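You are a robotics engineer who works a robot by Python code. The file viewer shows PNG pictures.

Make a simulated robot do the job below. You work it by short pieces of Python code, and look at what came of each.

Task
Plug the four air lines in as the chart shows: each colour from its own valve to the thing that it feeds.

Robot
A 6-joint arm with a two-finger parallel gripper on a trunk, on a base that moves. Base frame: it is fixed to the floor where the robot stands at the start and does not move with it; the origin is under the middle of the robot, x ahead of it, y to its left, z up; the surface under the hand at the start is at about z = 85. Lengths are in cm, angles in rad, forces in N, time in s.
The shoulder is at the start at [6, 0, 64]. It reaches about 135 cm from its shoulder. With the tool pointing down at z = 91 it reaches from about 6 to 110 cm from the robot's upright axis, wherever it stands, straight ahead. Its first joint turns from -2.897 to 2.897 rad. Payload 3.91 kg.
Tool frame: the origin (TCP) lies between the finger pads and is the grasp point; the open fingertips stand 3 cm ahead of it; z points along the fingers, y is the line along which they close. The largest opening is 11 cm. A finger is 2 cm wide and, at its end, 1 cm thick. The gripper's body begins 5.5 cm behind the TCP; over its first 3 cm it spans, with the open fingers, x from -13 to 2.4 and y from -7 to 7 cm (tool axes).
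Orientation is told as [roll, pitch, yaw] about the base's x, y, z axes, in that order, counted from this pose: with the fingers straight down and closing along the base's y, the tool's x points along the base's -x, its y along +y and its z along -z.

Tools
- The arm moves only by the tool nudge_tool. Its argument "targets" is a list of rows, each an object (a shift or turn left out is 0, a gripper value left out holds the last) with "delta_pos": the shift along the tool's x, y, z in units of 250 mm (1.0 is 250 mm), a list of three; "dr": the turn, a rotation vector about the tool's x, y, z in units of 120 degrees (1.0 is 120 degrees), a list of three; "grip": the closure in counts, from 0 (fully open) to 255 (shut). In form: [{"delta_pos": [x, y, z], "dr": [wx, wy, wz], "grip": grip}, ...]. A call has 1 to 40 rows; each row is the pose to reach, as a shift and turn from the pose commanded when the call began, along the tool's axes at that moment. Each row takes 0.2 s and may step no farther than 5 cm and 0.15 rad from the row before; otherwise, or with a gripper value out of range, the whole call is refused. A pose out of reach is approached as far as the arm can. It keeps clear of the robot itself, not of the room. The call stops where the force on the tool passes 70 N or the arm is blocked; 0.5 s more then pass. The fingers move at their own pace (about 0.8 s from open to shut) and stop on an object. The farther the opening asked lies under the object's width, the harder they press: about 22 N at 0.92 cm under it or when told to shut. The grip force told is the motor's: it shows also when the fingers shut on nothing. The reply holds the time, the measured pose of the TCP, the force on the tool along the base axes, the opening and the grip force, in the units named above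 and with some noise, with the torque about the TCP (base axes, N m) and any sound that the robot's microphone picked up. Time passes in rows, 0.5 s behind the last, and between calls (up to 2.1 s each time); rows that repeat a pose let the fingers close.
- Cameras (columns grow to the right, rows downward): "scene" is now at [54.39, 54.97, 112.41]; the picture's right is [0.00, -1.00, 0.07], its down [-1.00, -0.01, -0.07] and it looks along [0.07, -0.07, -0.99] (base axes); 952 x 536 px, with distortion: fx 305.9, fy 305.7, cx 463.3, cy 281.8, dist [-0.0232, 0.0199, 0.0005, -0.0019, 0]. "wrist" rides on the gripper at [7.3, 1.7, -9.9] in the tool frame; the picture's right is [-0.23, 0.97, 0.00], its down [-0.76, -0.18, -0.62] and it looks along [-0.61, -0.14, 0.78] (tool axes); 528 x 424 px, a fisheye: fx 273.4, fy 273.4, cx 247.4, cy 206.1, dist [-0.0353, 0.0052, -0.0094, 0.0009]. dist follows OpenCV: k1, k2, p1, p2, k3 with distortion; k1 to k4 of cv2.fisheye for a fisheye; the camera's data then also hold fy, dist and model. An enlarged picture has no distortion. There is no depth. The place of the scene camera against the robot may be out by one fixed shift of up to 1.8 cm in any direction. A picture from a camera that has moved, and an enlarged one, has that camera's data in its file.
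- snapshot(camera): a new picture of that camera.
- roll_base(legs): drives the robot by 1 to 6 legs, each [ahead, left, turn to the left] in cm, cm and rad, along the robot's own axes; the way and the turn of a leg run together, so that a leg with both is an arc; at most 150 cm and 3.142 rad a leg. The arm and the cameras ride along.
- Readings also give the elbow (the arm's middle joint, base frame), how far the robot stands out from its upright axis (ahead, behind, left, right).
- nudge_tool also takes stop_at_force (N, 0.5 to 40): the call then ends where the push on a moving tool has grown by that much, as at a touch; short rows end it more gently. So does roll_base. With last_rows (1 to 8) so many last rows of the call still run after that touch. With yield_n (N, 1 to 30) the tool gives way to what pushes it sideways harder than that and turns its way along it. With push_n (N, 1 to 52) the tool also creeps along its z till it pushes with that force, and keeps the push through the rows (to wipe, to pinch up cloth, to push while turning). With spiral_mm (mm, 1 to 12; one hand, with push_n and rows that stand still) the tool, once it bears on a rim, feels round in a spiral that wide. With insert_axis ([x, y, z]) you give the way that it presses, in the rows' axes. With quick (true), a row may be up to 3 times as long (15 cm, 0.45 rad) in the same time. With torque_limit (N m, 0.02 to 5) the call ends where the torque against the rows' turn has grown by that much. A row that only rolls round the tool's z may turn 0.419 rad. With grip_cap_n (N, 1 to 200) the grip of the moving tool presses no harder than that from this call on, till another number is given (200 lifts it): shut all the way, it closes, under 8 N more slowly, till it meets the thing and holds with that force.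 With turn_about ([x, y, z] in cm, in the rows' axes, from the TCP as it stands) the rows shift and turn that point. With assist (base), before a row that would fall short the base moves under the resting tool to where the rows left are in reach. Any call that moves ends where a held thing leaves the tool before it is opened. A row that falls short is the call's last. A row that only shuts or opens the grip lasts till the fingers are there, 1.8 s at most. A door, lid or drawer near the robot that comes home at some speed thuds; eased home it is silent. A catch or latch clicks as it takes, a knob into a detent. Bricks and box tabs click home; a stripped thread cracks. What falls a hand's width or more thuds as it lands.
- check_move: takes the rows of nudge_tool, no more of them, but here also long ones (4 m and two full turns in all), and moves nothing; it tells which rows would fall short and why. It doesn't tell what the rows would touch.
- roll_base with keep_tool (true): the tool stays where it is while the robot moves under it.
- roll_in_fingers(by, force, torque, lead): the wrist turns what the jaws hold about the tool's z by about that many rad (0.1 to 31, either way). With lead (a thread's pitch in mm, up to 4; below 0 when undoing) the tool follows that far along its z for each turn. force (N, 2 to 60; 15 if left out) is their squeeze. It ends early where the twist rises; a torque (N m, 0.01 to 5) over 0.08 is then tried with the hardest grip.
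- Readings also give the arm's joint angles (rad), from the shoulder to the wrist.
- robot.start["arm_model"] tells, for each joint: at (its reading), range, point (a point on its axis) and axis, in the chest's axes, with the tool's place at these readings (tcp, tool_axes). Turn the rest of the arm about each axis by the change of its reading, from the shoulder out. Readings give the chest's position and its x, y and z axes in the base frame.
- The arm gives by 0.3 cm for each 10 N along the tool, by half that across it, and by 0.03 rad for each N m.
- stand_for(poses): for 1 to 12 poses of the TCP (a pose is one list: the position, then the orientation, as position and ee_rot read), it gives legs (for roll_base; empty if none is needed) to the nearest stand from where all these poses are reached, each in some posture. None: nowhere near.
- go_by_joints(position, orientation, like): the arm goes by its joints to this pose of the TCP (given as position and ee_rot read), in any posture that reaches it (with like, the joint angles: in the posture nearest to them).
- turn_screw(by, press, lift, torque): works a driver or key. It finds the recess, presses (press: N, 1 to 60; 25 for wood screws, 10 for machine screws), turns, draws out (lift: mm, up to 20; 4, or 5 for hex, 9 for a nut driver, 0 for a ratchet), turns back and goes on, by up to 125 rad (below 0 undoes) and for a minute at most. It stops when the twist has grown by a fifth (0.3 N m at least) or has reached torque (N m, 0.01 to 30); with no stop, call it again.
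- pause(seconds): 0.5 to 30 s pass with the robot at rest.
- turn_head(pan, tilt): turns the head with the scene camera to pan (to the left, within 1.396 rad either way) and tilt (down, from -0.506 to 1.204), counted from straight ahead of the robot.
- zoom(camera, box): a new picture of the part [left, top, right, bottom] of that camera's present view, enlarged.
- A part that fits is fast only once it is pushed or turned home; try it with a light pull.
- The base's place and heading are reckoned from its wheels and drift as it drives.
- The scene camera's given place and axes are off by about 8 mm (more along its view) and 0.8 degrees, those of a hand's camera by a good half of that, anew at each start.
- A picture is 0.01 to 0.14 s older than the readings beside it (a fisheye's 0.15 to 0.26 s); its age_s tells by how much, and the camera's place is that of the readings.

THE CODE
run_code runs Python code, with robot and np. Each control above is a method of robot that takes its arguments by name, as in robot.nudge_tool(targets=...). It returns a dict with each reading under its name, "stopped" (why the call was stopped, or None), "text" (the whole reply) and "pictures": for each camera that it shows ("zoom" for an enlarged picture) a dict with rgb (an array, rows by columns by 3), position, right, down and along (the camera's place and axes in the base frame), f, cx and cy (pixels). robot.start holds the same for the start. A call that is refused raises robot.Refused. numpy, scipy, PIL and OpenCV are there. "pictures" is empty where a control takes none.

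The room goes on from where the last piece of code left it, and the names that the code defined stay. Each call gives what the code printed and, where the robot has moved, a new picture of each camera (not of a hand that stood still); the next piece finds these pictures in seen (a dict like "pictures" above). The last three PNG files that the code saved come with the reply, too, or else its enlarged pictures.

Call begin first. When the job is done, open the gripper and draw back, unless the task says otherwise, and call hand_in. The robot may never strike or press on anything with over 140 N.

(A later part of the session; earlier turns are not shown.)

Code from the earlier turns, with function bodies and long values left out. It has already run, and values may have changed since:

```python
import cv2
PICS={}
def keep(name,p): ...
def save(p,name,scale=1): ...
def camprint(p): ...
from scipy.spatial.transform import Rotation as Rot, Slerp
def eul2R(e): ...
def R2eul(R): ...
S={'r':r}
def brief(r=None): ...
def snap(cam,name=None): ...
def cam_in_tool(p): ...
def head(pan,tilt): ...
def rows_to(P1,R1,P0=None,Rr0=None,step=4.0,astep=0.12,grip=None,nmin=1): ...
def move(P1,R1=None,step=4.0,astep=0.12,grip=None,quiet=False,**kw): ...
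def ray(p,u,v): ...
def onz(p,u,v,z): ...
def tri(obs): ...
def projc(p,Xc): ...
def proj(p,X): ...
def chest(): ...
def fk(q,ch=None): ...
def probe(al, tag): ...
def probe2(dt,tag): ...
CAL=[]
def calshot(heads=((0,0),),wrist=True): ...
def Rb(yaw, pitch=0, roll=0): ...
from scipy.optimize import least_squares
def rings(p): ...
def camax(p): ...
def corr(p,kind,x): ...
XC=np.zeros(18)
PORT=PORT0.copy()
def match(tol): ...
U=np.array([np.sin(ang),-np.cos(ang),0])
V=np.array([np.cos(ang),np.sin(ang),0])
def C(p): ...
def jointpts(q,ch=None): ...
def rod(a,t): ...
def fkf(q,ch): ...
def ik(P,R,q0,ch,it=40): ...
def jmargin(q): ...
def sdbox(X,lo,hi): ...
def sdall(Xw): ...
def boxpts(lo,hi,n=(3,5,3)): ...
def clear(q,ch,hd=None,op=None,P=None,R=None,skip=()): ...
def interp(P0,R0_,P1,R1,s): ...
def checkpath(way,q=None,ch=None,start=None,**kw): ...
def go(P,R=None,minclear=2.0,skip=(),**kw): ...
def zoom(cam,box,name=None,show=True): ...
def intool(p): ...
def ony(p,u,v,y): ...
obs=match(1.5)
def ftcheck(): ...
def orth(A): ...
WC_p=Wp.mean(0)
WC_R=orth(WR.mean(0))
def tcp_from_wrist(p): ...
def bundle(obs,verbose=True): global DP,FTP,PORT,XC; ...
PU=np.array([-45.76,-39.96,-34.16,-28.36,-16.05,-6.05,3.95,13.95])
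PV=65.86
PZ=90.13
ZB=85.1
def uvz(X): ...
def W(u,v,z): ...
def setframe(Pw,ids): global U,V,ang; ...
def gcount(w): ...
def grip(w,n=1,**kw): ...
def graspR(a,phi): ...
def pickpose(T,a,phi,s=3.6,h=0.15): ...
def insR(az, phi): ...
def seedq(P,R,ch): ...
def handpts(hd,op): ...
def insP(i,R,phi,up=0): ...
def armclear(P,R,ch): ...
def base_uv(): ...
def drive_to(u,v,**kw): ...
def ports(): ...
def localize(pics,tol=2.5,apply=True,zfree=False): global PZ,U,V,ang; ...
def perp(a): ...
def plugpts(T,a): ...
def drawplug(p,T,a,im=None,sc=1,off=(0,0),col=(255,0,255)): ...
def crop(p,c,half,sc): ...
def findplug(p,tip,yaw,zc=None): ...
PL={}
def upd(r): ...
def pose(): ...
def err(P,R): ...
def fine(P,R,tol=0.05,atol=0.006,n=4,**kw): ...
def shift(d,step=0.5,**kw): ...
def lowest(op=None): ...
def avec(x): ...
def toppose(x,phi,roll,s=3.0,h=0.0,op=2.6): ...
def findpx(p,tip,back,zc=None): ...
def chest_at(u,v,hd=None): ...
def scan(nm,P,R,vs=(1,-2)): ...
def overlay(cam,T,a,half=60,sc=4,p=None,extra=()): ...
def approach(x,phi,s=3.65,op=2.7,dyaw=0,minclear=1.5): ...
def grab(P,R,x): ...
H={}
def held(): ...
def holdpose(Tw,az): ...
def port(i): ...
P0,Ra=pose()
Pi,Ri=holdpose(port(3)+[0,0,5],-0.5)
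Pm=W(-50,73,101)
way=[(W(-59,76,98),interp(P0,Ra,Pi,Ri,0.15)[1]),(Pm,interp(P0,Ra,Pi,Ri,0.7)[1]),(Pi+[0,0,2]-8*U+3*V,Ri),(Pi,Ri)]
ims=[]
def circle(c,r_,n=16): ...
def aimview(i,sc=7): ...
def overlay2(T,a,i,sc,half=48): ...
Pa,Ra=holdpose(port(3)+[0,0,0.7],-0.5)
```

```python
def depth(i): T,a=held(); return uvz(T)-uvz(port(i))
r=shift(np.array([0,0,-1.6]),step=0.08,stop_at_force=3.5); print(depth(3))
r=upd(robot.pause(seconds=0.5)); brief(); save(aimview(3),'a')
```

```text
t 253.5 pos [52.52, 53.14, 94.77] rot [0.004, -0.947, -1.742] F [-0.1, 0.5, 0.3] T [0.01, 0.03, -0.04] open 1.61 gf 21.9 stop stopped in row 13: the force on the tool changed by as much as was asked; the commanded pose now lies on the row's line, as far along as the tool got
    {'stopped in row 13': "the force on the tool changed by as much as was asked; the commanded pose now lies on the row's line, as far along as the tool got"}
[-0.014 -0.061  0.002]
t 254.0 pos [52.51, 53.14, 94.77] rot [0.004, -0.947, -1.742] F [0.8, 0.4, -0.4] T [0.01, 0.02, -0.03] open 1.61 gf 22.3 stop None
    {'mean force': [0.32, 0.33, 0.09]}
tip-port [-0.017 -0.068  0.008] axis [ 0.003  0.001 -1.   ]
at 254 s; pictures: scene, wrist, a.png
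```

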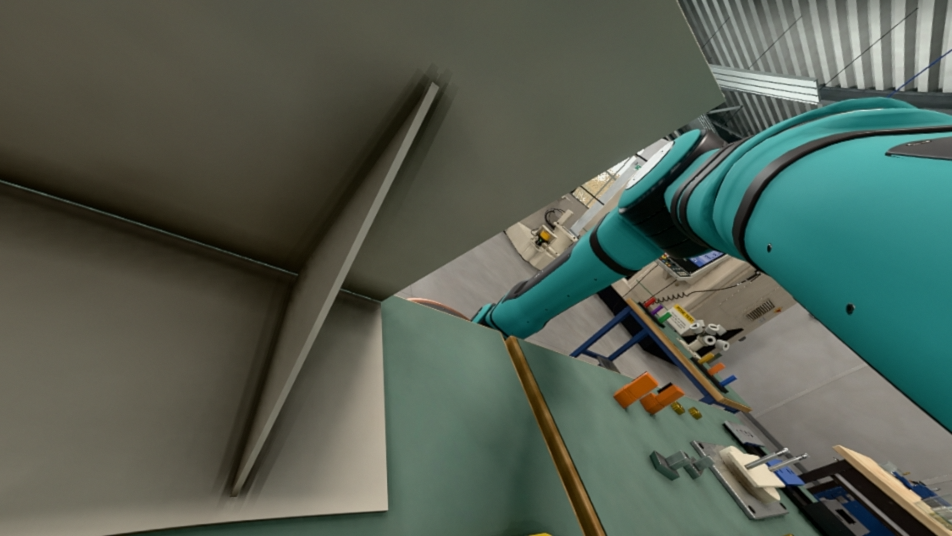

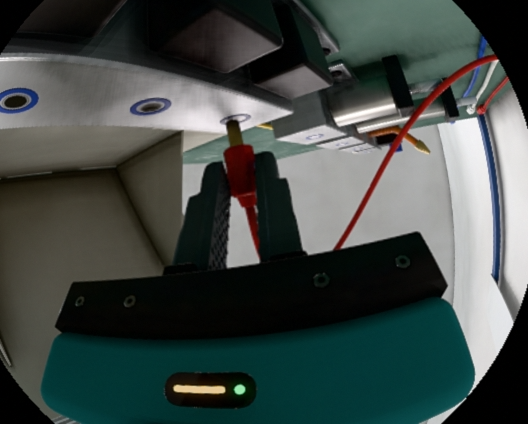

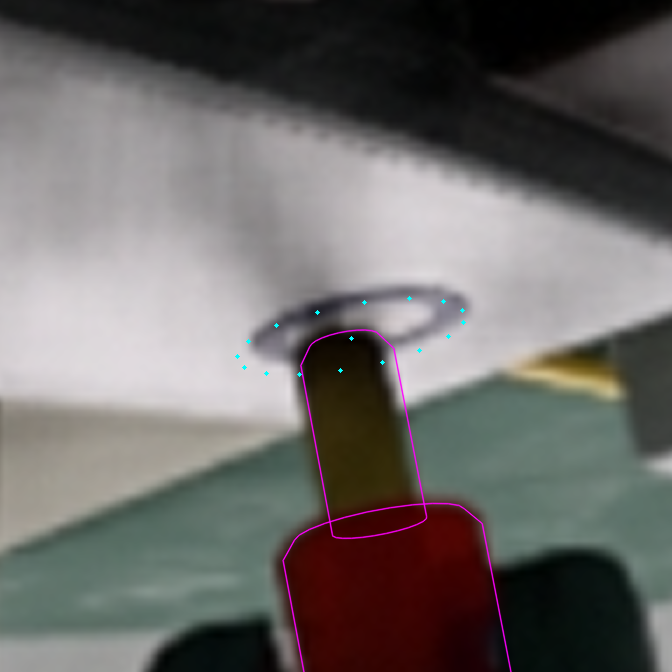

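```python
P0,Ra=pose(); hh=np.cos(-0.5)*U+np.sin(-0.5)*V; yy=Ra[:,1]
Pt=P0+0.17*yy-0.08*hh+[0,0,0.2]
for i in range(3):
    move(Pt,Ra,quiet=True); e=pose()[0]-Pt; print((e@hh).round(3),(e@yy).round(3),e[2].round(3))
    if np.linalg.norm(e[:2])<0.04: break
im1=aimview(3)
r=shift(np.array([0,0,-1.2]),step=0.08,stop_at_force=3.5); print(depth(3))
r=upd(robot.pause(seconds=0.5)); brief(); save(np.concatenate([im1,aimview(3)],1),'a')
```

```text
0.145 0.045 -0.1
-0.231 -0.033 0.166
0.158 -0.06 -0.019
tip-port [ 0.108 -0.009  0.191] axis [ 0.003  0.001 -1.   ]
t 259.3 pos [52.65, 53.05, 94.58] rot [0.003, -0.943, -1.743] F [0.0, 2.7, 0.2] T [0.1, 0.02, -0.04] open 1.62 gf 21.9 stop stopped in row 9: the force on the tool changed by as much as was asked; the commanded pose now lies on the row's line, as far along as the tool got
    {'stopped in row 9': "the force on the tool changed by as much as was asked; the commanded pose now lies on the row's line, as far along as the tool got"}
[ 0.045  0.144 -0.166]
t 259.8 pos [52.65, 53.02, 94.61] rot [-0.001, -0.94, -1.74] F [-0.3, 2.2, 1.0] T [0.07, 0.01, -0.04] open 1.62 gf 22.0 stop None
    {'mean force': [-0.09, 1.99, 0.8]}
tip-port [ 0.048 -0.036 -0.186] axis [-0.005  0.003 -1.   ]
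at 260 s; pictures: scene, wrist, a.png
```

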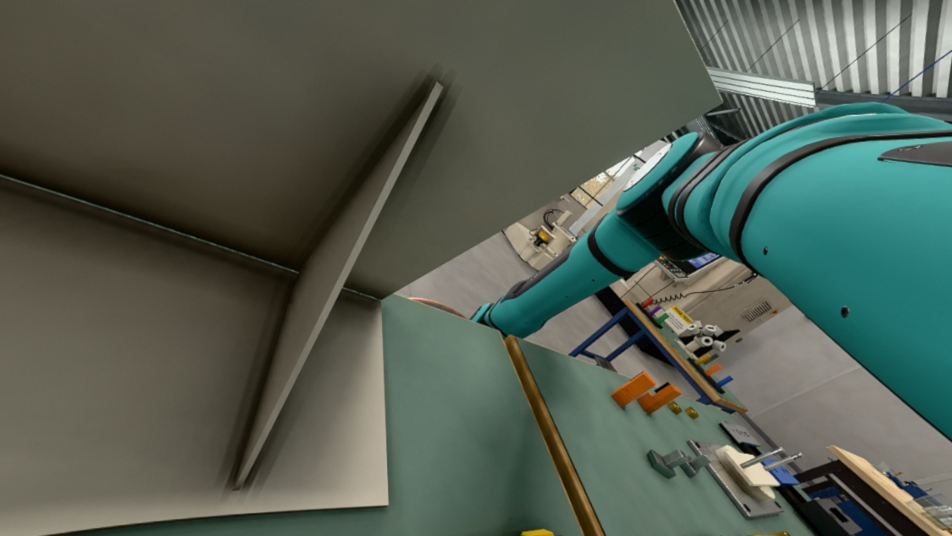

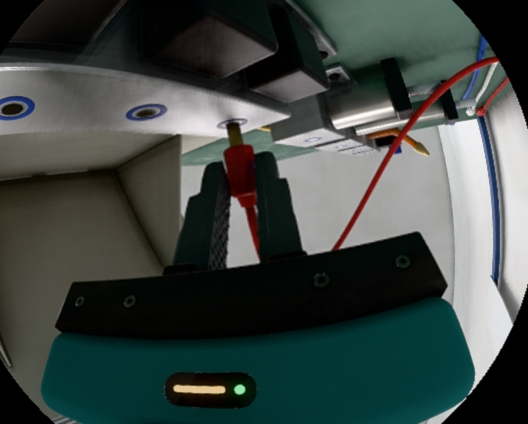

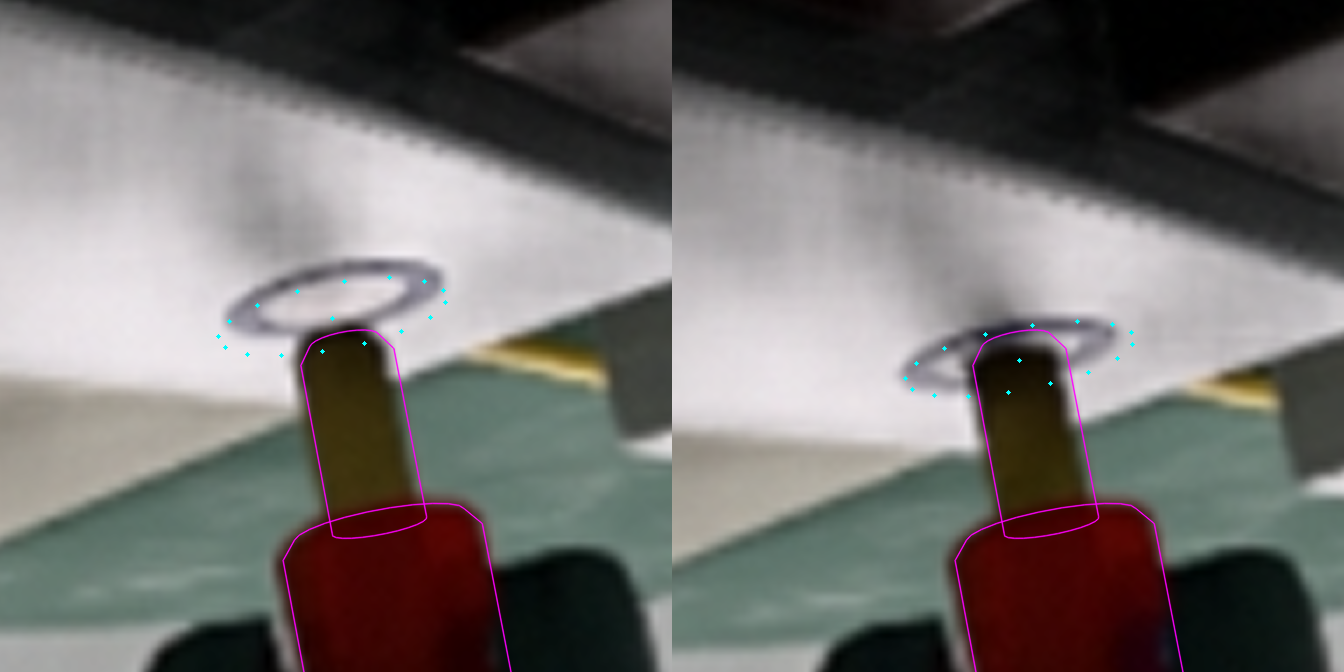

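```python
r=shift(np.array([0,0.03,-1.7]),step=0.08,stop_at_force=12); print(depth(3)); print(r['text'])
r=upd(robot.pause(seconds=0.5)); brief(); save(aimview(3),'a')
```

```text
t 264.4 pos [52.68, 53.03, 93.52] rot [-0.006, -0.943, -1.737] F [-0.8, 1.6, 0.4] T [0.04, 0.07, -0.07] open 1.62 gf 21.8 stop stopped in row 21: the force on the tool changed by as much as was asked; the commanded pose now lies on the row's line, as far along as the tool got
    {'stopped in row 21': "the force on the tool changed by as much as was asked; the commanded pose now lies on the row's line, as far along as the tool got"}
[-0.015  0.101 -1.24 ]
t: 264.4
position: [52.68, 53.03, 93.52]
ee_rot: [-0.006, -0.943, -1.737]
ft_force: [-0.8, 1.6, 0.4]
ft_torque: [0.04, 0.07, -0.07]
opening: 1.62
grasp_force: 21.8
joint angles: [0.325, 0.517, 0.0, 1.267, -0.97, 1.314, 1.655]
elbow: [3.44, 87.33, 113.47]
joints allow a turn about the tool's z of: [1.222, -4.538]
robot x, y, heading: [-33.82, 97.99, -0.004]
stands out: [94.9, 30.4, 30.5, 47.7]
chest position: [-27.62, 97.92, 63.86]
chest axes: [[1.0, -0.007, -0.005], [0.007, 1.0, 0.0013], [0.005, -0.0013, 1.0]]
head pan, tilt: [-1.389, 0.398]
stopped in row 21: the force on the tool changed by as much as was asked; the commanded pose now lies on the row's line, as far along as the tool got
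t 264.9 pos [52.68, 53.03, 93.53] rot [-0.003, -0.94, -1.738] F [-1.8, 2.3, -0.7] T [0.1, 0.02, 0.02] open 1.62 gf 22.2 stop None
    {'mean force': [-0.56, 2.85, -0.13]}
tip-port [-0.015  0.106 -1.237] axis [-0.006 -0.    -1.   ]
at 265 s; pictures: scene, wrist, a.png
```

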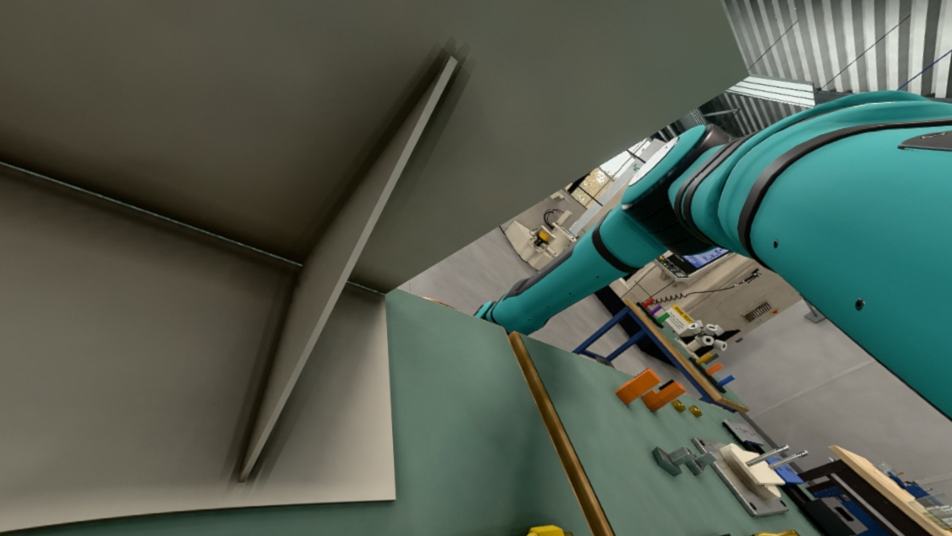

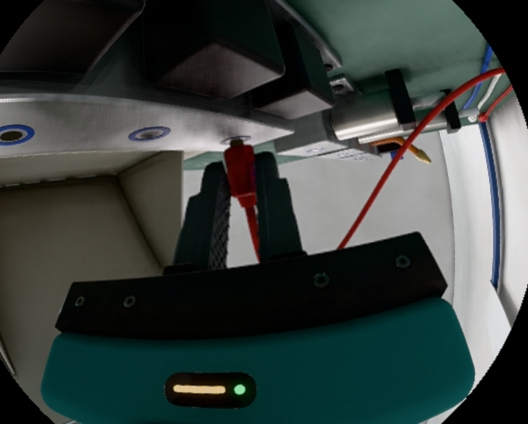

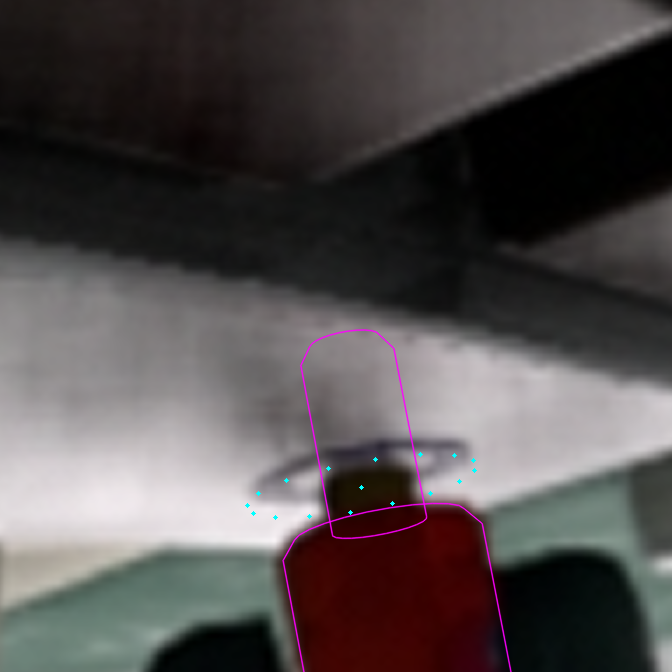

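```python
r=shift(np.array([0,0.03,-1.2]),step=0.06,stop_at_force=24); print(depth(3)); print(r['text'])
r=upd(robot.pause(seconds=0.5)); brief(); save(aimview(3),'a')
```

```text
t 269.3 pos [52.69, 53.21, 93.26] rot [0.009, -0.959, -1.746] F [2.0, 0.7, 19.3] T [-0.47, 0.03, 0.04] open 1.62 gf 22.0 stop None
    {'heard': 'snap'}
[-0.037  0.093 -1.689]
t: 269.3
position: [52.69, 53.21, 93.26]
ee_rot: [0.009, -0.959, -1.746]
ft_force: [2.0, 0.7, 19.3]
ft_torque: [-0.47, 0.03, 0.04]
opening: 1.62
grasp_force: 22.0
joint angles: [0.323, 0.517, 0.0, 1.283, -0.99, 1.304, 1.677]
elbow: [3.66, 87.26, 113.5]
joints allow a turn about the tool's z of: [1.222, -4.538]
robot x, y, heading: [-33.81, 97.99, -0.004]
stands out: [94.7, 30.5, 30.5, 47.6]
chest position: [-27.75, 97.99, 63.88]
chest axes: [[1.0, -0.0071, -0.0039], [0.0071, 1.0, 0.0007], [0.0039, -0.0007, 1.0]]
head pan, tilt: [-1.389, 0.398]
heard: snap
t 269.9 pos [52.68, 53.22, 93.25] rot [0.011, -0.962, -1.747] F [1.8, 0.4, 18.1] T [-0.49, 0.03, 0.06] open 1.62 gf 22.1 stop None
    {'mean force': [1.57, 0.12, 18.58]}
tip-port [ 0.038 -0.074 -1.605] axis [ 0.015 -0.003 -1.   ]
at 270 s; pictures: scene, wrist, a.png
```

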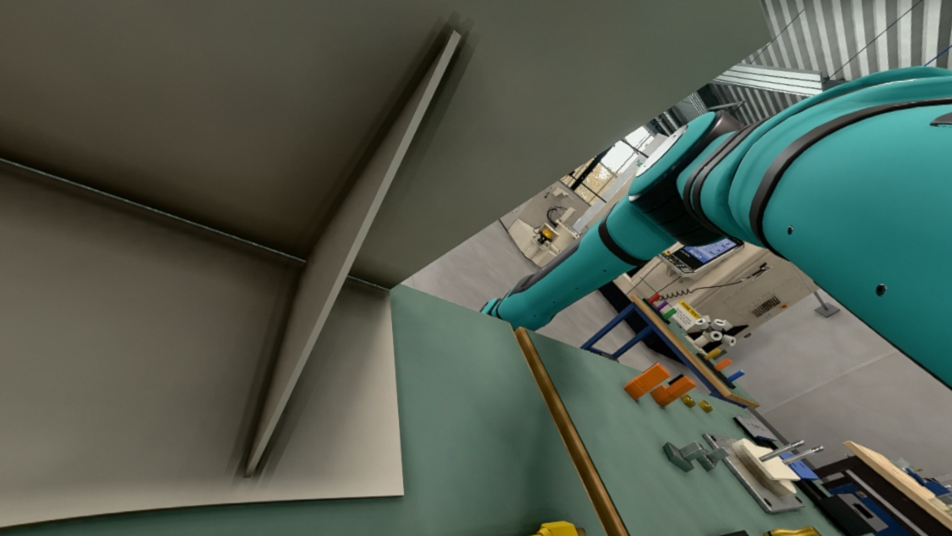

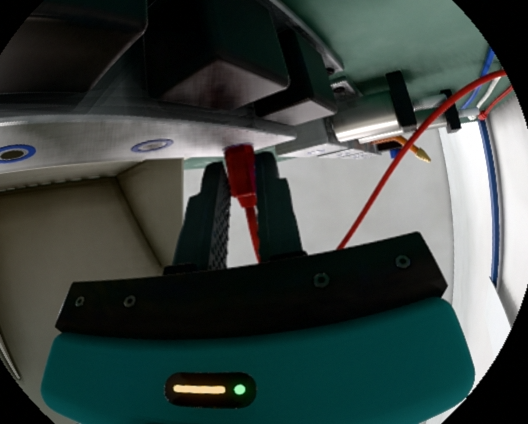

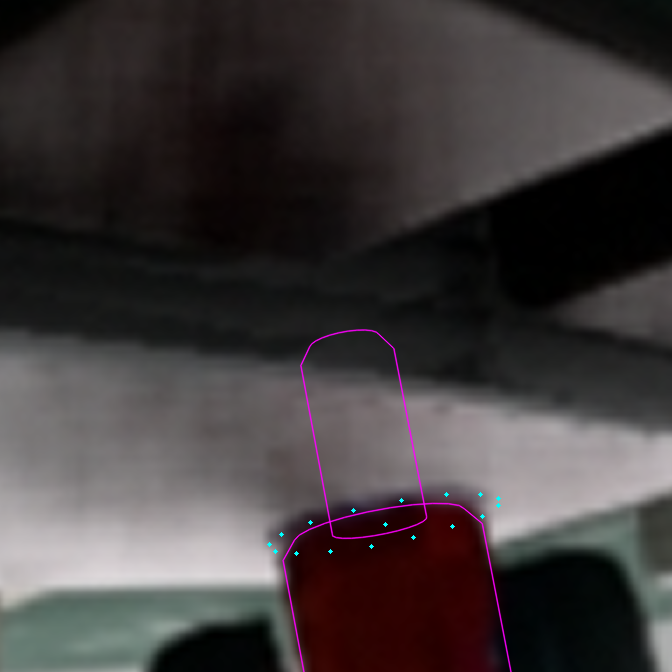

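```python
def meanF(t=0.6):
    r=upd(robot.pause(seconds=t)); return np.array(r['mean force'])
def pulltest(i,target=-5):
    for k in range(8):
        F=meanF(); print('  Fz',F,'depth',depth(i)[2].round(2))
        if F[2]<target+1: break
        dz=np.clip((F[2]-target)*0.025,0.05,0.45); r=shift(np.array([0,0,dz]),step=0.15,quiet=True)
        if depth(i)[2]>-1.2: print('came out'); return False
    ok=F[2]<target+1
    shift(np.array([0,0,F[2]*0.028]),quiet=True); print('  rest',meanF()); return ok
def release(az,back=5):
    grip(3.0,n=2); P,R=pose(); hh=np.cos(az)*U+np.sin(az)*V
    go(P-hh*back*0.8+[0,0,back*0.5],R,step=1,minclear=1.0,skip=('fing',))
ok=pulltest(3); print(ok)
if ok: release(-0.5)
```

```text
Fz [ 1.54  0.26 18.62] depth -1.6
  Fz [-3.14  1.54  9.62] depth -1.66
  Fz [-0.25  2.76  0.94] depth -1.53
  Fz [-1.96  1.89 -2.63] depth -1.57
  Fz [-3.68  3.04 -4.7 ] depth -1.69
  rest [-3.83  3.4  -2.96]
True
t 277.5 pos [52.69, 53.07, 93.18] rot [-0.012, -0.938, -1.732] F [0.1, 0.0, 0.4] T [0.0, -0.02, 0.03] open 3.02 gf 0.2 stop None
    {'mean force': [0.11, 0.53, -0.34]}
clear (4.58, 'wcam', 'valves') jm 0.63
t 279.0 pos [53.33, 56.84, 95.73] rot [0.004, -0.944, -1.744] F [0.0, -0.5, -0.5] T [0.0, -0.03, 0.01] open 3.02 gf 0.0 stop None
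at 279 s; pictures: scene, wrist
```

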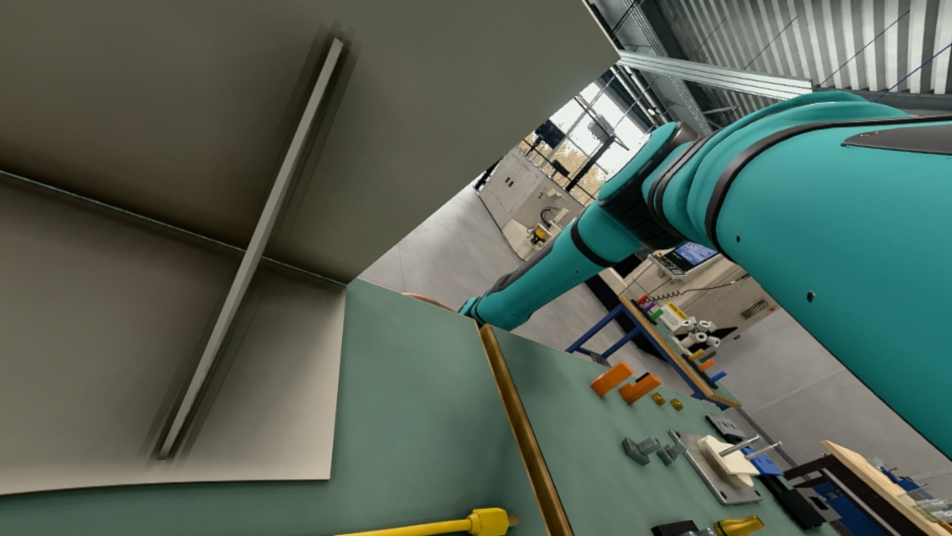

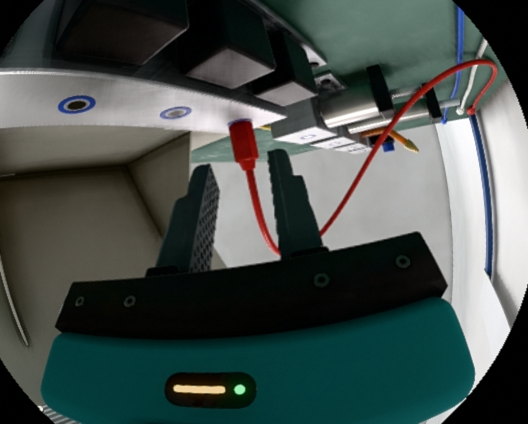

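```python
P,R=pose(); go(W(-48,73,102),R,skip=('fing',))
go(W(-58,75,108),Rb(-1.57,0)); head(0,-0.45); p=snap('scene','o1'); save(p,'a')
head(0,0); p=snap('scene','o2'); localize([p,PICS['o1']])
for k in('bl','wh','yel'):
    try:
        x,im=findplug(p,PL[k][:2],PL[k][2]); print(k,PL[k],x)
    except Exception as e: print(k,e)
```

```text
clear (5.8, 'wcam', 'valves') jm 0.46
t 280.7 pos [52.6, 71.79, 102.12] rot [0.006, -0.944, -1.744] F [-0.5, 1.3, 0.5] T [0.01, 0.0, -0.04] open 3.02 gf 0.1 stop None
clear (7.63, 'upper', 'nb') jm 0.31
t 283.0 pos [51.01, 81.56, 108.09] rot [0.0, -0.004, -1.24] F [0.3, 0.4, -0.1] T [-0.01, 0.03, 0.03] open 3.02 gf 0.2 stop None
head [-0.002, -0.449] None None [93.4, 30.5, 30.5, 32.0]
head [0.0, -0.002] None None [92.5, 30.5, 30.5, 30.5]
loc n 7 ids [0, 1, 2, 4] shift [ 0.008 -0.002  0.     0.003] rms px 0.07711297851110162
frame [-0.905  2.454  0.   ] 18.87997564953819
bl [-58.522  83.314   3.146] [-58.455  83.245   3.186]
wh [-69.146  86.005   3.184] [-69.128  86.063   3.184]
yel [-67.87   56.176   3.133] [-67.943  56.197   3.129]
at 286 s; pictures: scene, wrist, a.png
```

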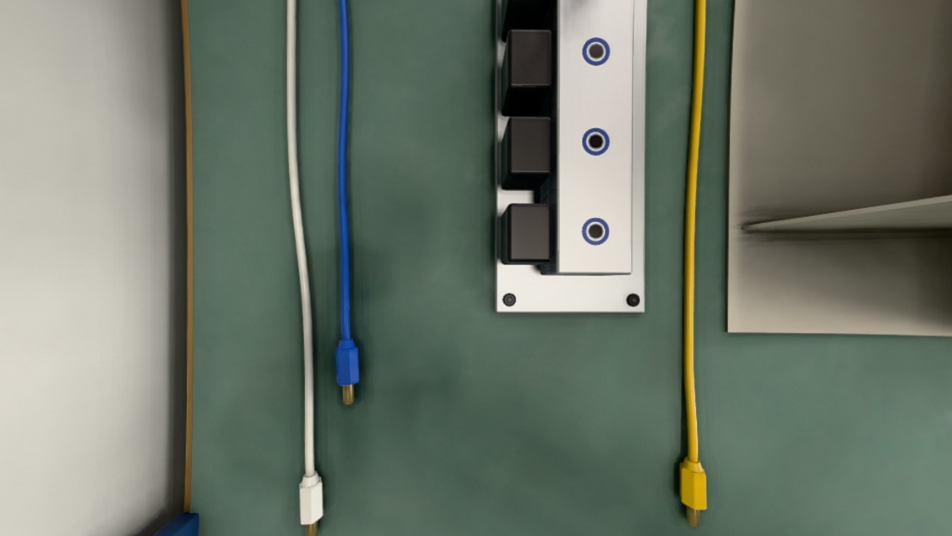

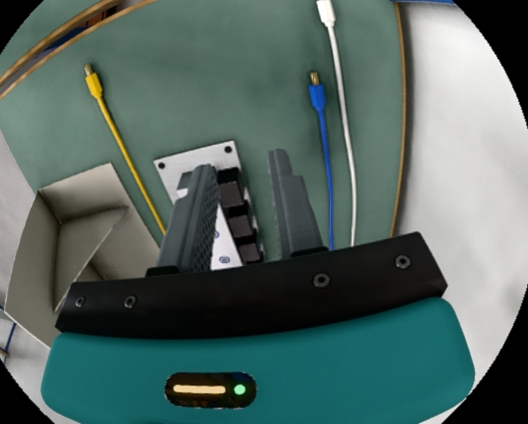

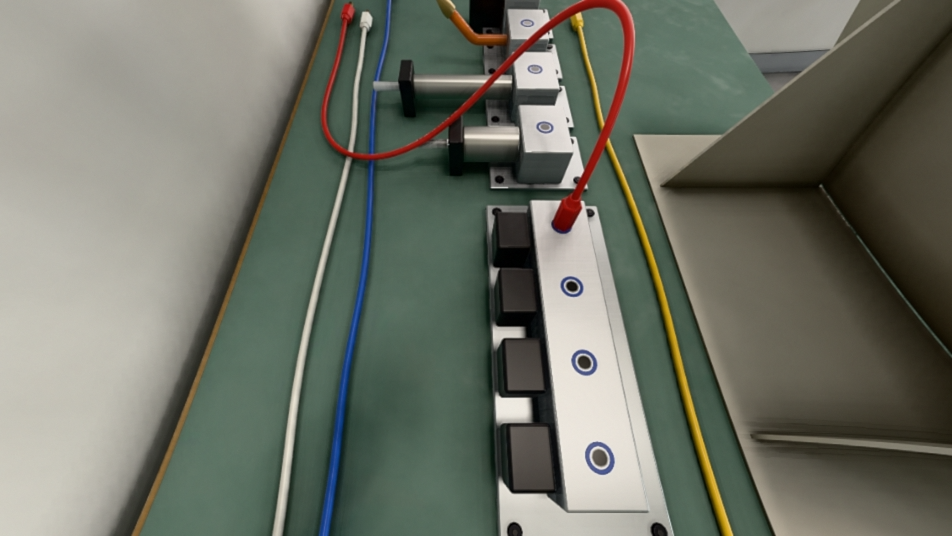

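```python
PL['bl']=np.array([-58.48,83.28,3.165])
us=[-88,-91,-94,-97,-101]; print(us)
x=PL['bl']
for ph in(54,57):
    scan('blue %d'%ph,*pickpose(W(x[0],x[1],0),avec(x),ph),vs=(0,))
    R=insR(-0.5,ph); scan('V3 %d'%ph,insP(2,R,ph,0),R,vs=(0,))
x=PL['wh']
for ph in(54,):
    scan('white %d'%ph,*pickpose(W(x[0],x[1],0),avec(x),ph),vs=(0,))
    R=insR(-0.5,ph); scan('V2 %d'%ph,insP(1,R,ph,0),R,vs=(0,))
    R=insR(-0.3,ph); scan('V1 %d'%ph,insP(0,R,ph,0),R,vs=(0,))
x=PL['yel']
for ph in(54,60):
    for dy in(0.25,0.4):
        scan('yel %d %.2f'%(ph,dy),*pickpose(W(x[0],x[1],0)-3*avec(x)+3*avec([0,0,x[2]+dy]),avec([0,0,x[2]+dy]),ph),vs=(0,))
```

```text
[-88, -91, -94, -97, -101]
blue 54            v  0 [ 1.3  2.2  2.9  2.1 -0.3]
V3 54              v  0 [3.5 4.2 4.9 5.6 5.7]
blue 57            v  0 [ 1.8  2.7  3.3  2.2 -0.2]
V3 57              v  0 [3.9 4.7 5.  5.  5. ]
white 54           v  0 [4.4 3.8 2.6 1.4 0. ]
V2 54              v  0 [6. 6. 6. 6. 6.]
V1 54              v  0 [9. 9. 9. 9. 9.]
yel 54 0.25        v  0 [-1.2 -0.8 -0.4  0.   0.5]
yel 54 0.40        v  0 [0.  0.4 0.8 1.2 1.7]
yel 60 0.25        v  0 [-0.   0.3  0.6  0.9  1.3]
yel 60 0.40        v  0 [1.  1.4 1.8 2.  2.4]
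at 286 s; pictures: none, as the robot has not moved
```

```python
go(W(-66,75,108),Rb(-1.57,0)); drive_to(-93.6,-0.3)
def survey(k,u,v,z=104,yaw=-1.57,n=2):
    head(0,0); go(W(u,v,z),Rb(yaw,0),skip=('fing',),quiet=True); upd(robot.pause(seconds=0.8))
    ps=[snap('scene') for _ in range(n)]; localize(ps); print('base',np.round(base_uv(),2))
    xs=[findplug(p,PL[k][:2],PL[k][2]) for p in ps]; print(PL[k],[a[0] for a in xs]); PL[k]=np.mean([a[0] for a in xs],0); save(xs[0][1],'b'); PICS['sv']=ps[0]
survey('bl',-59,75,106)
phi=55
head(-1.39,0.4)
P,R=approach(PL['bl'],phi,op=2.5)
```

```text
clear (9.76, 'upper', 'bench') jm 0.32
t 287.3 pos [48.65, 88.95, 108.08] rot [-0.003, 0.004, -1.241] F [0.4, -0.5, -0.7] T [-0.03, 0.0, 0.02] open 3.02 gf 0.1 stop None
leg [ 2.4 -7.1  0. ] clear (10.85, 'upper', 'bench')
t 288.6 pos [51.24, 81.8, 108.05] rot [-0.003, 0.004, -1.241] F [-0.7, 0.7, -0.9] T [0.0, -0.01, 0.0] open 3.02 gf 0.1 stop None
base [-93.788  -0.482  -0.338]
head [0.0, -0.002] None None [90.1, 30.5, 30.5, 30.5]
loc n 4 ids [0, 1] shift [ 0.002 -0.06  -0.001 -0.   ] rms px 0.009608789000341159
frame [-0.972  2.447  0.   ] 18.816308014772506
base [-93.77  -0.52  -0.34]
[-58.48   83.28    3.165] [array([-58.5  ,  83.22 ,   3.192]), array([-58.468,  83.234,   3.185])]
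head [-1.388, 0.4] None None [88.8, 30.5, 30.5, 30.5]
t 293.9 pos [51.08, 82.7, 105.73] rot [-0.001, -0.004, -1.24] F [0.6, 0.1, 0.0] T [-0.03, -0.03, 0.01] open 2.51 gf 0.0 stop None
    {'mean force': [0.14, 0.09, 0.12]}
clear (3.03, 'upper', 'bench') jm 0.14
t 295.9 pos [60.64, 80.36, 95.12] rot [0.006, 0.617, -1.193] F [0.0, 0.8, -0.3] T [0.02, -0.01, 0.03] open 2.51 gf 0.0 stop None
clear (3.1, 'upper', 'bench') jm 0.22
t 297.1 pos [60.68, 80.43, 90.41] rot [0.0, 0.612, -1.199] F [-0.3, 0.0, -0.1] T [-0.02, 0.0, 0.01] open 2.51 gf 0.1 stop None
fine 2 [-0.088  0.105  0.248] 0.0083
scene [-58.484  83.227   3.189] wrist [-57.906  83.407   3.112]
at bottom (True, np.float64(0.25), (3.0, 'upper', 'bench'), array([0.223, 0.613, 0.   , 1.127, 0.497, 1.752, 0.967]))
at 299 s; pictures: scene, wrist, b.png, a.png
```

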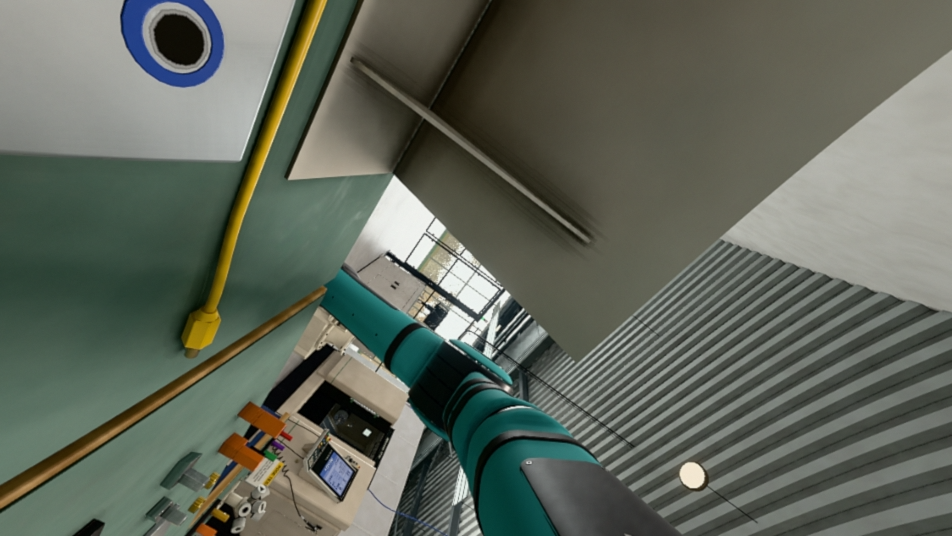

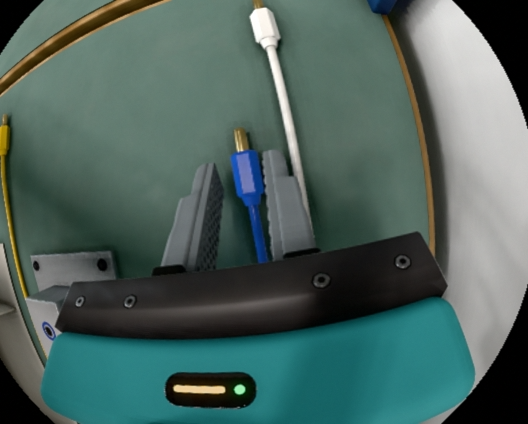

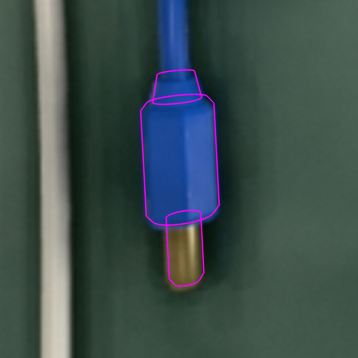

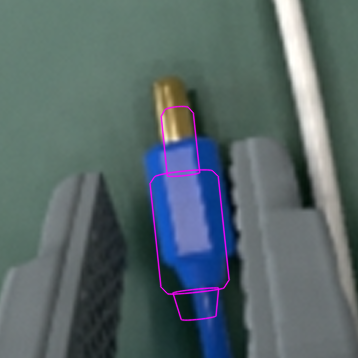

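```python
A=[]
for i in range(8):
    r=upd(robot.pause(seconds=0.5)); w=snap('wrist'); w2=snap('wrist'); rg=rings(w)
    print(np.array(r['position']),tcp_from_wrist(w)[0],tcp_from_wrist(w2)[0],r['robot x, y, heading'],r['chest position'],rg[:,:2].round(2).tolist())
```

```text
[60.8  80.48 90.45] [60.695 80.511 90.552] [60.695 80.511 90.552] [-31.71, 91.04, -0.008] [-25.18, 90.88, 64.0] []
[60.8  80.48 90.45] [60.696 80.501 90.552] [60.696 80.501 90.552] [-31.71, 91.04, -0.008] [-25.18, 90.88, 64.0] []
[60.8  80.48 90.45] [60.695 80.511 90.552] [60.695 80.511 90.552] [-31.71, 91.04, -0.008] [-25.18, 90.88, 64.0] []
[60.8  80.48 90.45] [60.695 80.511 90.552] [60.695 80.511 90.552] [-31.71, 91.04, -0.008] [-25.18, 90.88, 64.0] []
[60.8  80.48 90.45] [60.695 80.511 90.552] [60.695 80.511 90.552] [-31.71, 91.04, -0.008] [-25.18, 90.88, 64.0] []
[60.8  80.48 90.45] [60.695 80.511 90.552] [60.695 80.511 90.552] [-31.71, 91.04, -0.008] [-25.18, 90.88, 64.0] []
[60.8  80.48 90.45] [60.696 80.501 90.552] [60.696 80.501 90.552] [-31.71, 91.04, -0.008] [-25.18, 90.88, 64.0] []
[60.8  80.48 90.45] [60.696 80.501 90.552] [60.696 80.501 90.552] [-31.71, 91.04, -0.008] [-25.18, 90.88, 64.0] []
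at 303 s; pictures: scene, wrist
```

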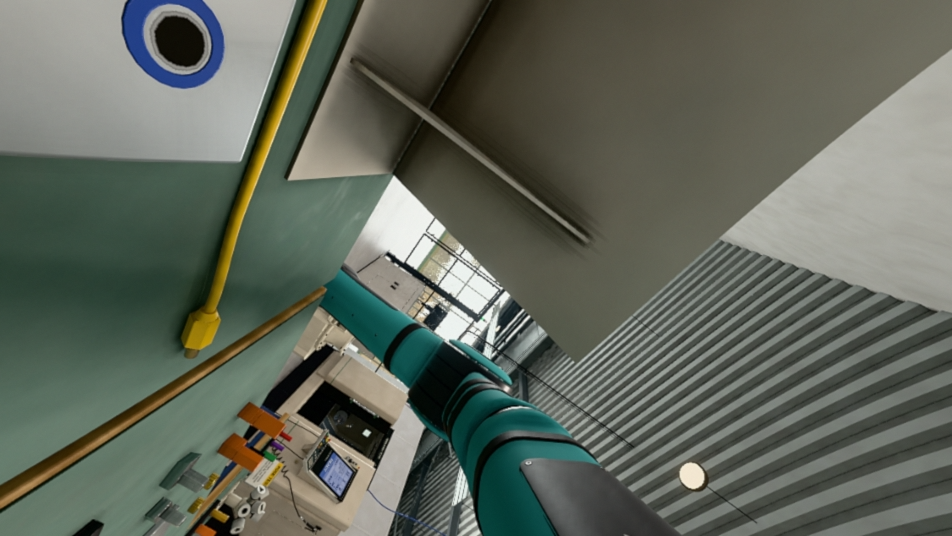

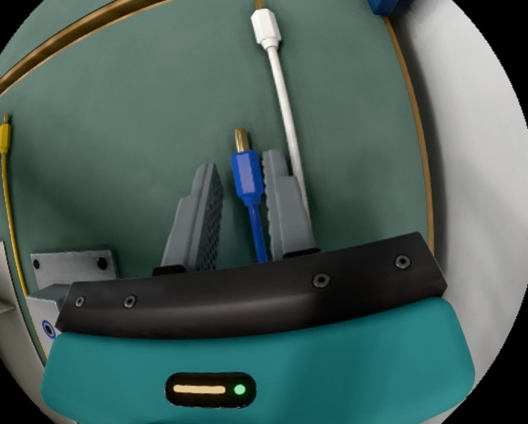

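```python
for h in((0,0),(0,0.4)):
    A=np.array([cam_in_tool(p)[0] for k,p in CAL if k=='s' and np.abs(np.array(p['head'])-h).max()<0.01]); print(h,len(A),A.mean(0),A.std(0))
obs=match(1.0) if 0 else obs
PORTW=PORT
for ci,(k,p) in enumerate(CAL):
    oo=[o for o in obs if o[0]==ci]
    if len(oo)<2: continue
    q=C(p); e=proj(q,PORTW[[o[1] for o in oo]])-np.array([o[2:] for o in oo]); d=np.linalg.norm(PORTW[[o[1] for o in oo]]-q['position'],axis=1)
    s=''
    if k=='w':
        p2=dict(p); p2['position']=p['tcp']+p['R']@WC_p; p2['right'],p2['down'],p2['along']=(p['R']@WC_R).T; e2=proj(C(p2),PORTW[[o[1] for o in oo]])-np.array([o[2:] for o in oo]); s=(e2*d[:,None]/p['f']).mean(0)
    print(k,len(oo),(e*d[:,None]/p['f']).mean(0),s)
```

```text
(0, 0) 11 [-11.015  -0.013  -1.181] [0.052 0.045 0.041]
(0, 0.4) 6 [-6.254  0.006 -1.133] [0.055 0.044 0.037]
w 6 [-0.001  0.016] [-0.078 -0.088]
s 7 [-0.001  0.002] 
s 7 [-0.001 -0.005] 
w 8 [ 0.069 -0.001] [ 0.027 -0.119]
s 8 [-0.01  -0.003] 
s 6 [0.001 0.003] 
s 4 [ 0.002 -0.001] 
s 8 [0.005 0.003] 
w 3 [0.032 0.013] [0.055 0.057]
s 4 [ 0.001 -0.004] 
s 5 [-0.001  0.006] 
w 3 [-0.093 -0.002] [-0.011  0.213]
s 5 [-0.003 -0.   ] 
s 4 [-0.001  0.005] 
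s 8 [0.008 0.009] 
s 3 [-0.013 -0.007] 
s 8 [ 0.033 -0.049] 
s 4 [0.001 0.043] 
s 3 [ 0.004 -0.011] 
s 8 [-0.016  0.016] 
w 5 [-0.122 -0.075] [-0.059 -0.098]
s 7 [0.001 0.005] 
w 4 [0.029 0.   ] [ 0.002 -0.001]
w 2 [-0.07  -0.019] [ 0.008 -0.007]
s 3 [-0.001  0.008] 
w 4 [-0.028  0.065] [ 0.002 -0.045]
s 4 [0.005 0.001] 
w 4 [-0.015  0.016] [ 0.055 -0.059]
s 3 [-0.001 -0.006] 
w 2 [-0.07  -0.073] [-0.05 -0.13]
s 2 [-0.005 -0.004] 
w 3 [ 0.053 -0.032] [ 0.022 -0.03 ]
s 6 [0.015 0.005] 
s 3 [-0.005 -0.004]
at 303 s; pictures: none, as the robot has not moved
```

```python
D=[(p['head'],)+cam_in_tool(p) for k,p in CAL if k=='s']+[(PICS[k]['head'],)+cam_in_tool(PICS[k]) for k in('hp2','arm1')]
A0=np.array([[0,-1,0],[1,0,0],[0,0,1.]]).T
A0=np.round(D[0][2])
def headmodel(x,hd):
    Rp=rod([1,0,0],-hd[0]); Rt=Rp@rod([0,1,0],hd[1])
    return np.array([x[0],x[1],x[2]])+Rp@np.array([0,0,x[3]])+Rt@np.array([x[4],0,x[5]]),Rt@A0@Rot.from_rotvec(x[6:9]).as_matrix()
def res(x):
    o=[]
    for hd,t,A in D:
        tm,Am=headmodel(x,hd); o+=list((t-tm)/0.05)+list(Rot.from_matrix(orth(A).T@Am).as_rotvec()/0.0015)
    return np.array(o+[x[3]/0.3])
s=least_squares(res,[-8.5,0,-13,0,-2.5,11.8,0,0,0]); HM=s.x; print(HM,np.sqrt((s.fun**2).mean()))
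def tcp_from_scene(p,hd):
    t,A=headmodel(HM,hd); R=orth(camax(p))@A.T; return p['position']-R@t,R
def upd(r):
    if 'position' in r:
        S['r']=r; s_=r.get('pictures',{}).get('scene')
        S['x']=tcp_from_scene(s_,r['head pan, tilt']) if s_ else None
    return r
def pose():
    if S.get('x') is None: S['x']=tcp_from_scene(robot.snapshot(camera='scene')['pictures']['scene'],S['r']['head pan, tilt'])
    return S['x'][0].copy(),S['x'][1].copy()
S['x']=None; print(pose()[0],S['r']['position'],R2eul(pose()[1]),S['r']['ee_rot'])
_snap=snap
def snap(cam,name=None):
    p=_snap(cam,name)
    if cam=='wrist':
        p['position']=p['tcp']+p['R']@WC_p; p['right'],p['down'],p['along']=(p['R']@WC_R).T
    return p
fine(P+[0,0,2.0],R)
T=W(PL['bl'][0],PL['bl'][1],ZB+.75); save(overlay('wrist',T,avec(PL['bl']),half=45,sc=5),'b')
r=grab(P,R,PL['bl']); im1=overlay('wrist',*held(),half=45,sc=5)
shift(np.array([0,0,4.0]),step=1); im2=overlay('wrist',*held(),half=45,sc=5)
save(np.concatenate([im1,im2],1),'a')
```

```text
[ -8.504  -0.019 -12.999   0.079  -2.507  11.737   0.     -0.      0.001] 0.7865788270633132
[60.701 80.52  90.479] [60.8, 80.48, 90.45] [ 0.001  0.611 -1.188] [0.001, 0.611, -1.188]
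fine 3 [-0.048  0.061  0.032] 0.0023
t 306.4 pos [60.68, 80.32, 88.0] rot [0.003, 0.607, -1.189] F [-0.3, -0.2, -0.6] T [0.02, -0.01, 0.0] open 2.51 gf 0.1 stop None
low -0.019601205540567435 [ 0.004 -0.003  0.026]
t 307.4 pos [60.67, 80.33, 87.98] rot [0.002, 0.607, -1.189] F [-0.1, -1.1, 1.3] T [0.06, -0.03, 0.01] open 1.59 gf 22.1 stop None
    {'mean force': [-0.06, 0.1, 0.61]}
low -0.03895552758318388
in hand [2.491 0.    4.425] [0.819 0.    0.573] 55.02045677617455
t 309.0 pos [60.5, 80.35, 91.98] rot [0.002, 0.607, -1.189] F [0.5, 0.4, 0.4] T [0.0, 0.01, -0.01] open 1.59 gf 22.0 stop None
at 309 s; pictures: scene, wrist, b.png, a.png
```

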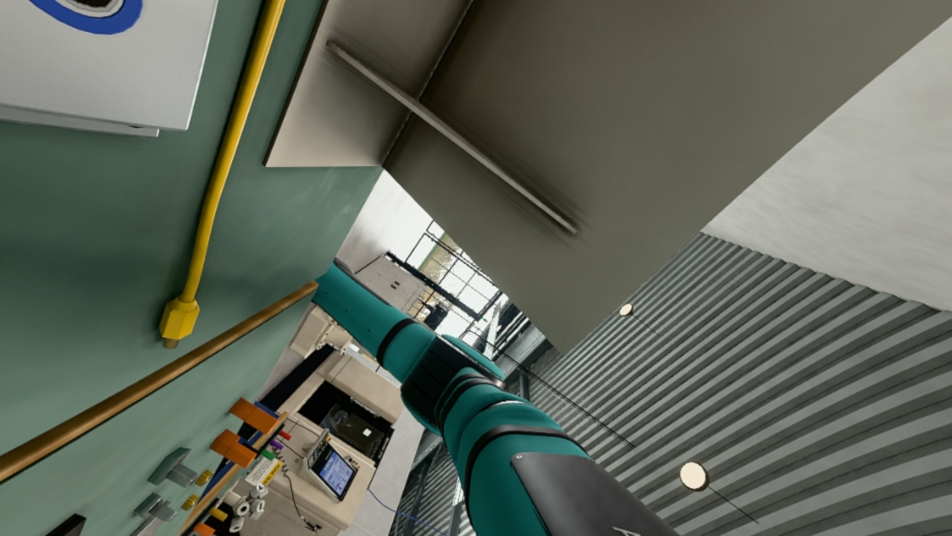

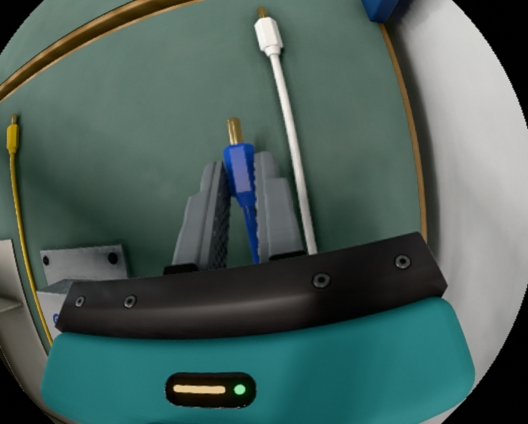

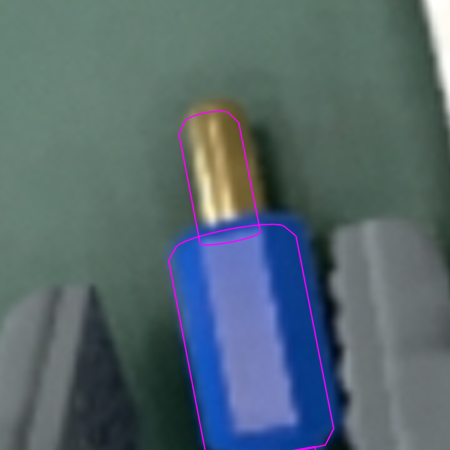

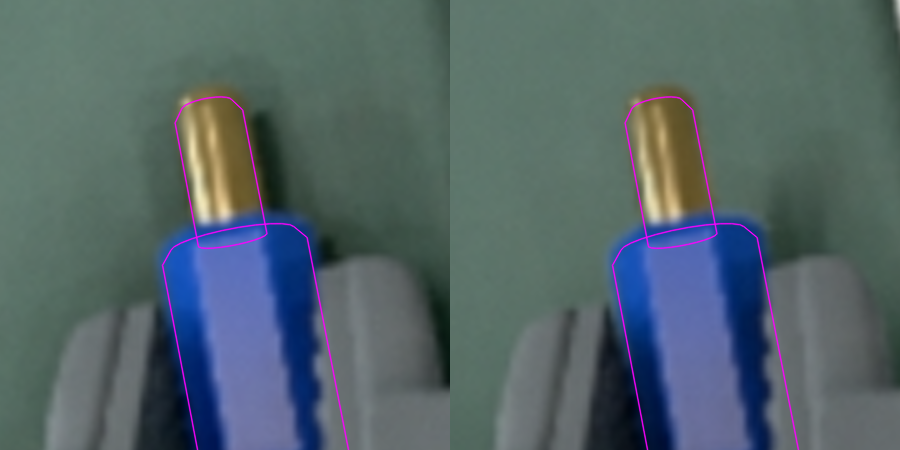

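```python
XC[9]+=-0.0073; XC[10]+=-0.0026
def carry(i,az,vias,up=5,minclear=2.0):
    P0,Ra=pose(); Pi,Ri=holdpose(port(i)+[0,0,up],az); hh=np.cos(az)*U+np.sin(az)*V
    way=[(W(*v[:3]),interp(P0,Ra,Pi,Ri,v[3])[1]) for v in vias]+[(Pi+[0,0,1.5]-6*hh,Ri),(Pi,Ri)]
    c=checkpath(way,skip=('fing',)); print('path',c[:3])
    if not c[0] or c[1]<0.03 or c[2][0]<minclear: raise Exception('unsafe path')
    for Pw,Rw in way:
        r=move(Pw,Rw,step=2,astep=0.08,quiet=True)
        if r['stopped'] or r['opening']<1.2: brief(r); raise Exception('stopped')
    brief(r)
def aim(i,az,h=0.5,off=(0,0)):
    Pa,Ra=holdpose(port(i)+[0,0,h]+off[0]*U+off[1]*V,az); go(Pa,Ra,step=0.8,minclear=1.0,skip=('fing',),quiet=True); fine(Pa,Ra,tol=0.04,atol=0.008)
    save(aimview(i),'a'); brief()
carry(2,-0.5,[(-55,80,98,0.15),(-50,74,101,0.7)])
aim(2,-0.5)
```

```text
path (True, np.float64(0.22), (4.66, 'fore', 'chart'))
t 318.0 pos [50.63, 58.09, 99.84] rot [-0.001, -0.962, -1.747] F [-0.5, 1.4, -0.4] T [0.03, -0.01, -0.02] open 1.59 gf 22.0 stop None
fine 3 [ 0.067  0.048 -0.058] 0.004
tip-port [0.053 0.036 0.439] axis [-0.003 -0.002 -1.   ]
t 322.3 pos [50.81, 58.09, 95.29] rot [-0.005, -0.961, -1.741] F [0.1, 0.0, -0.2] T [-0.01, -0.01, 0.02] open 1.59 gf 22.3 stop None
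at 322 s; pictures: scene, wrist, a.png
```

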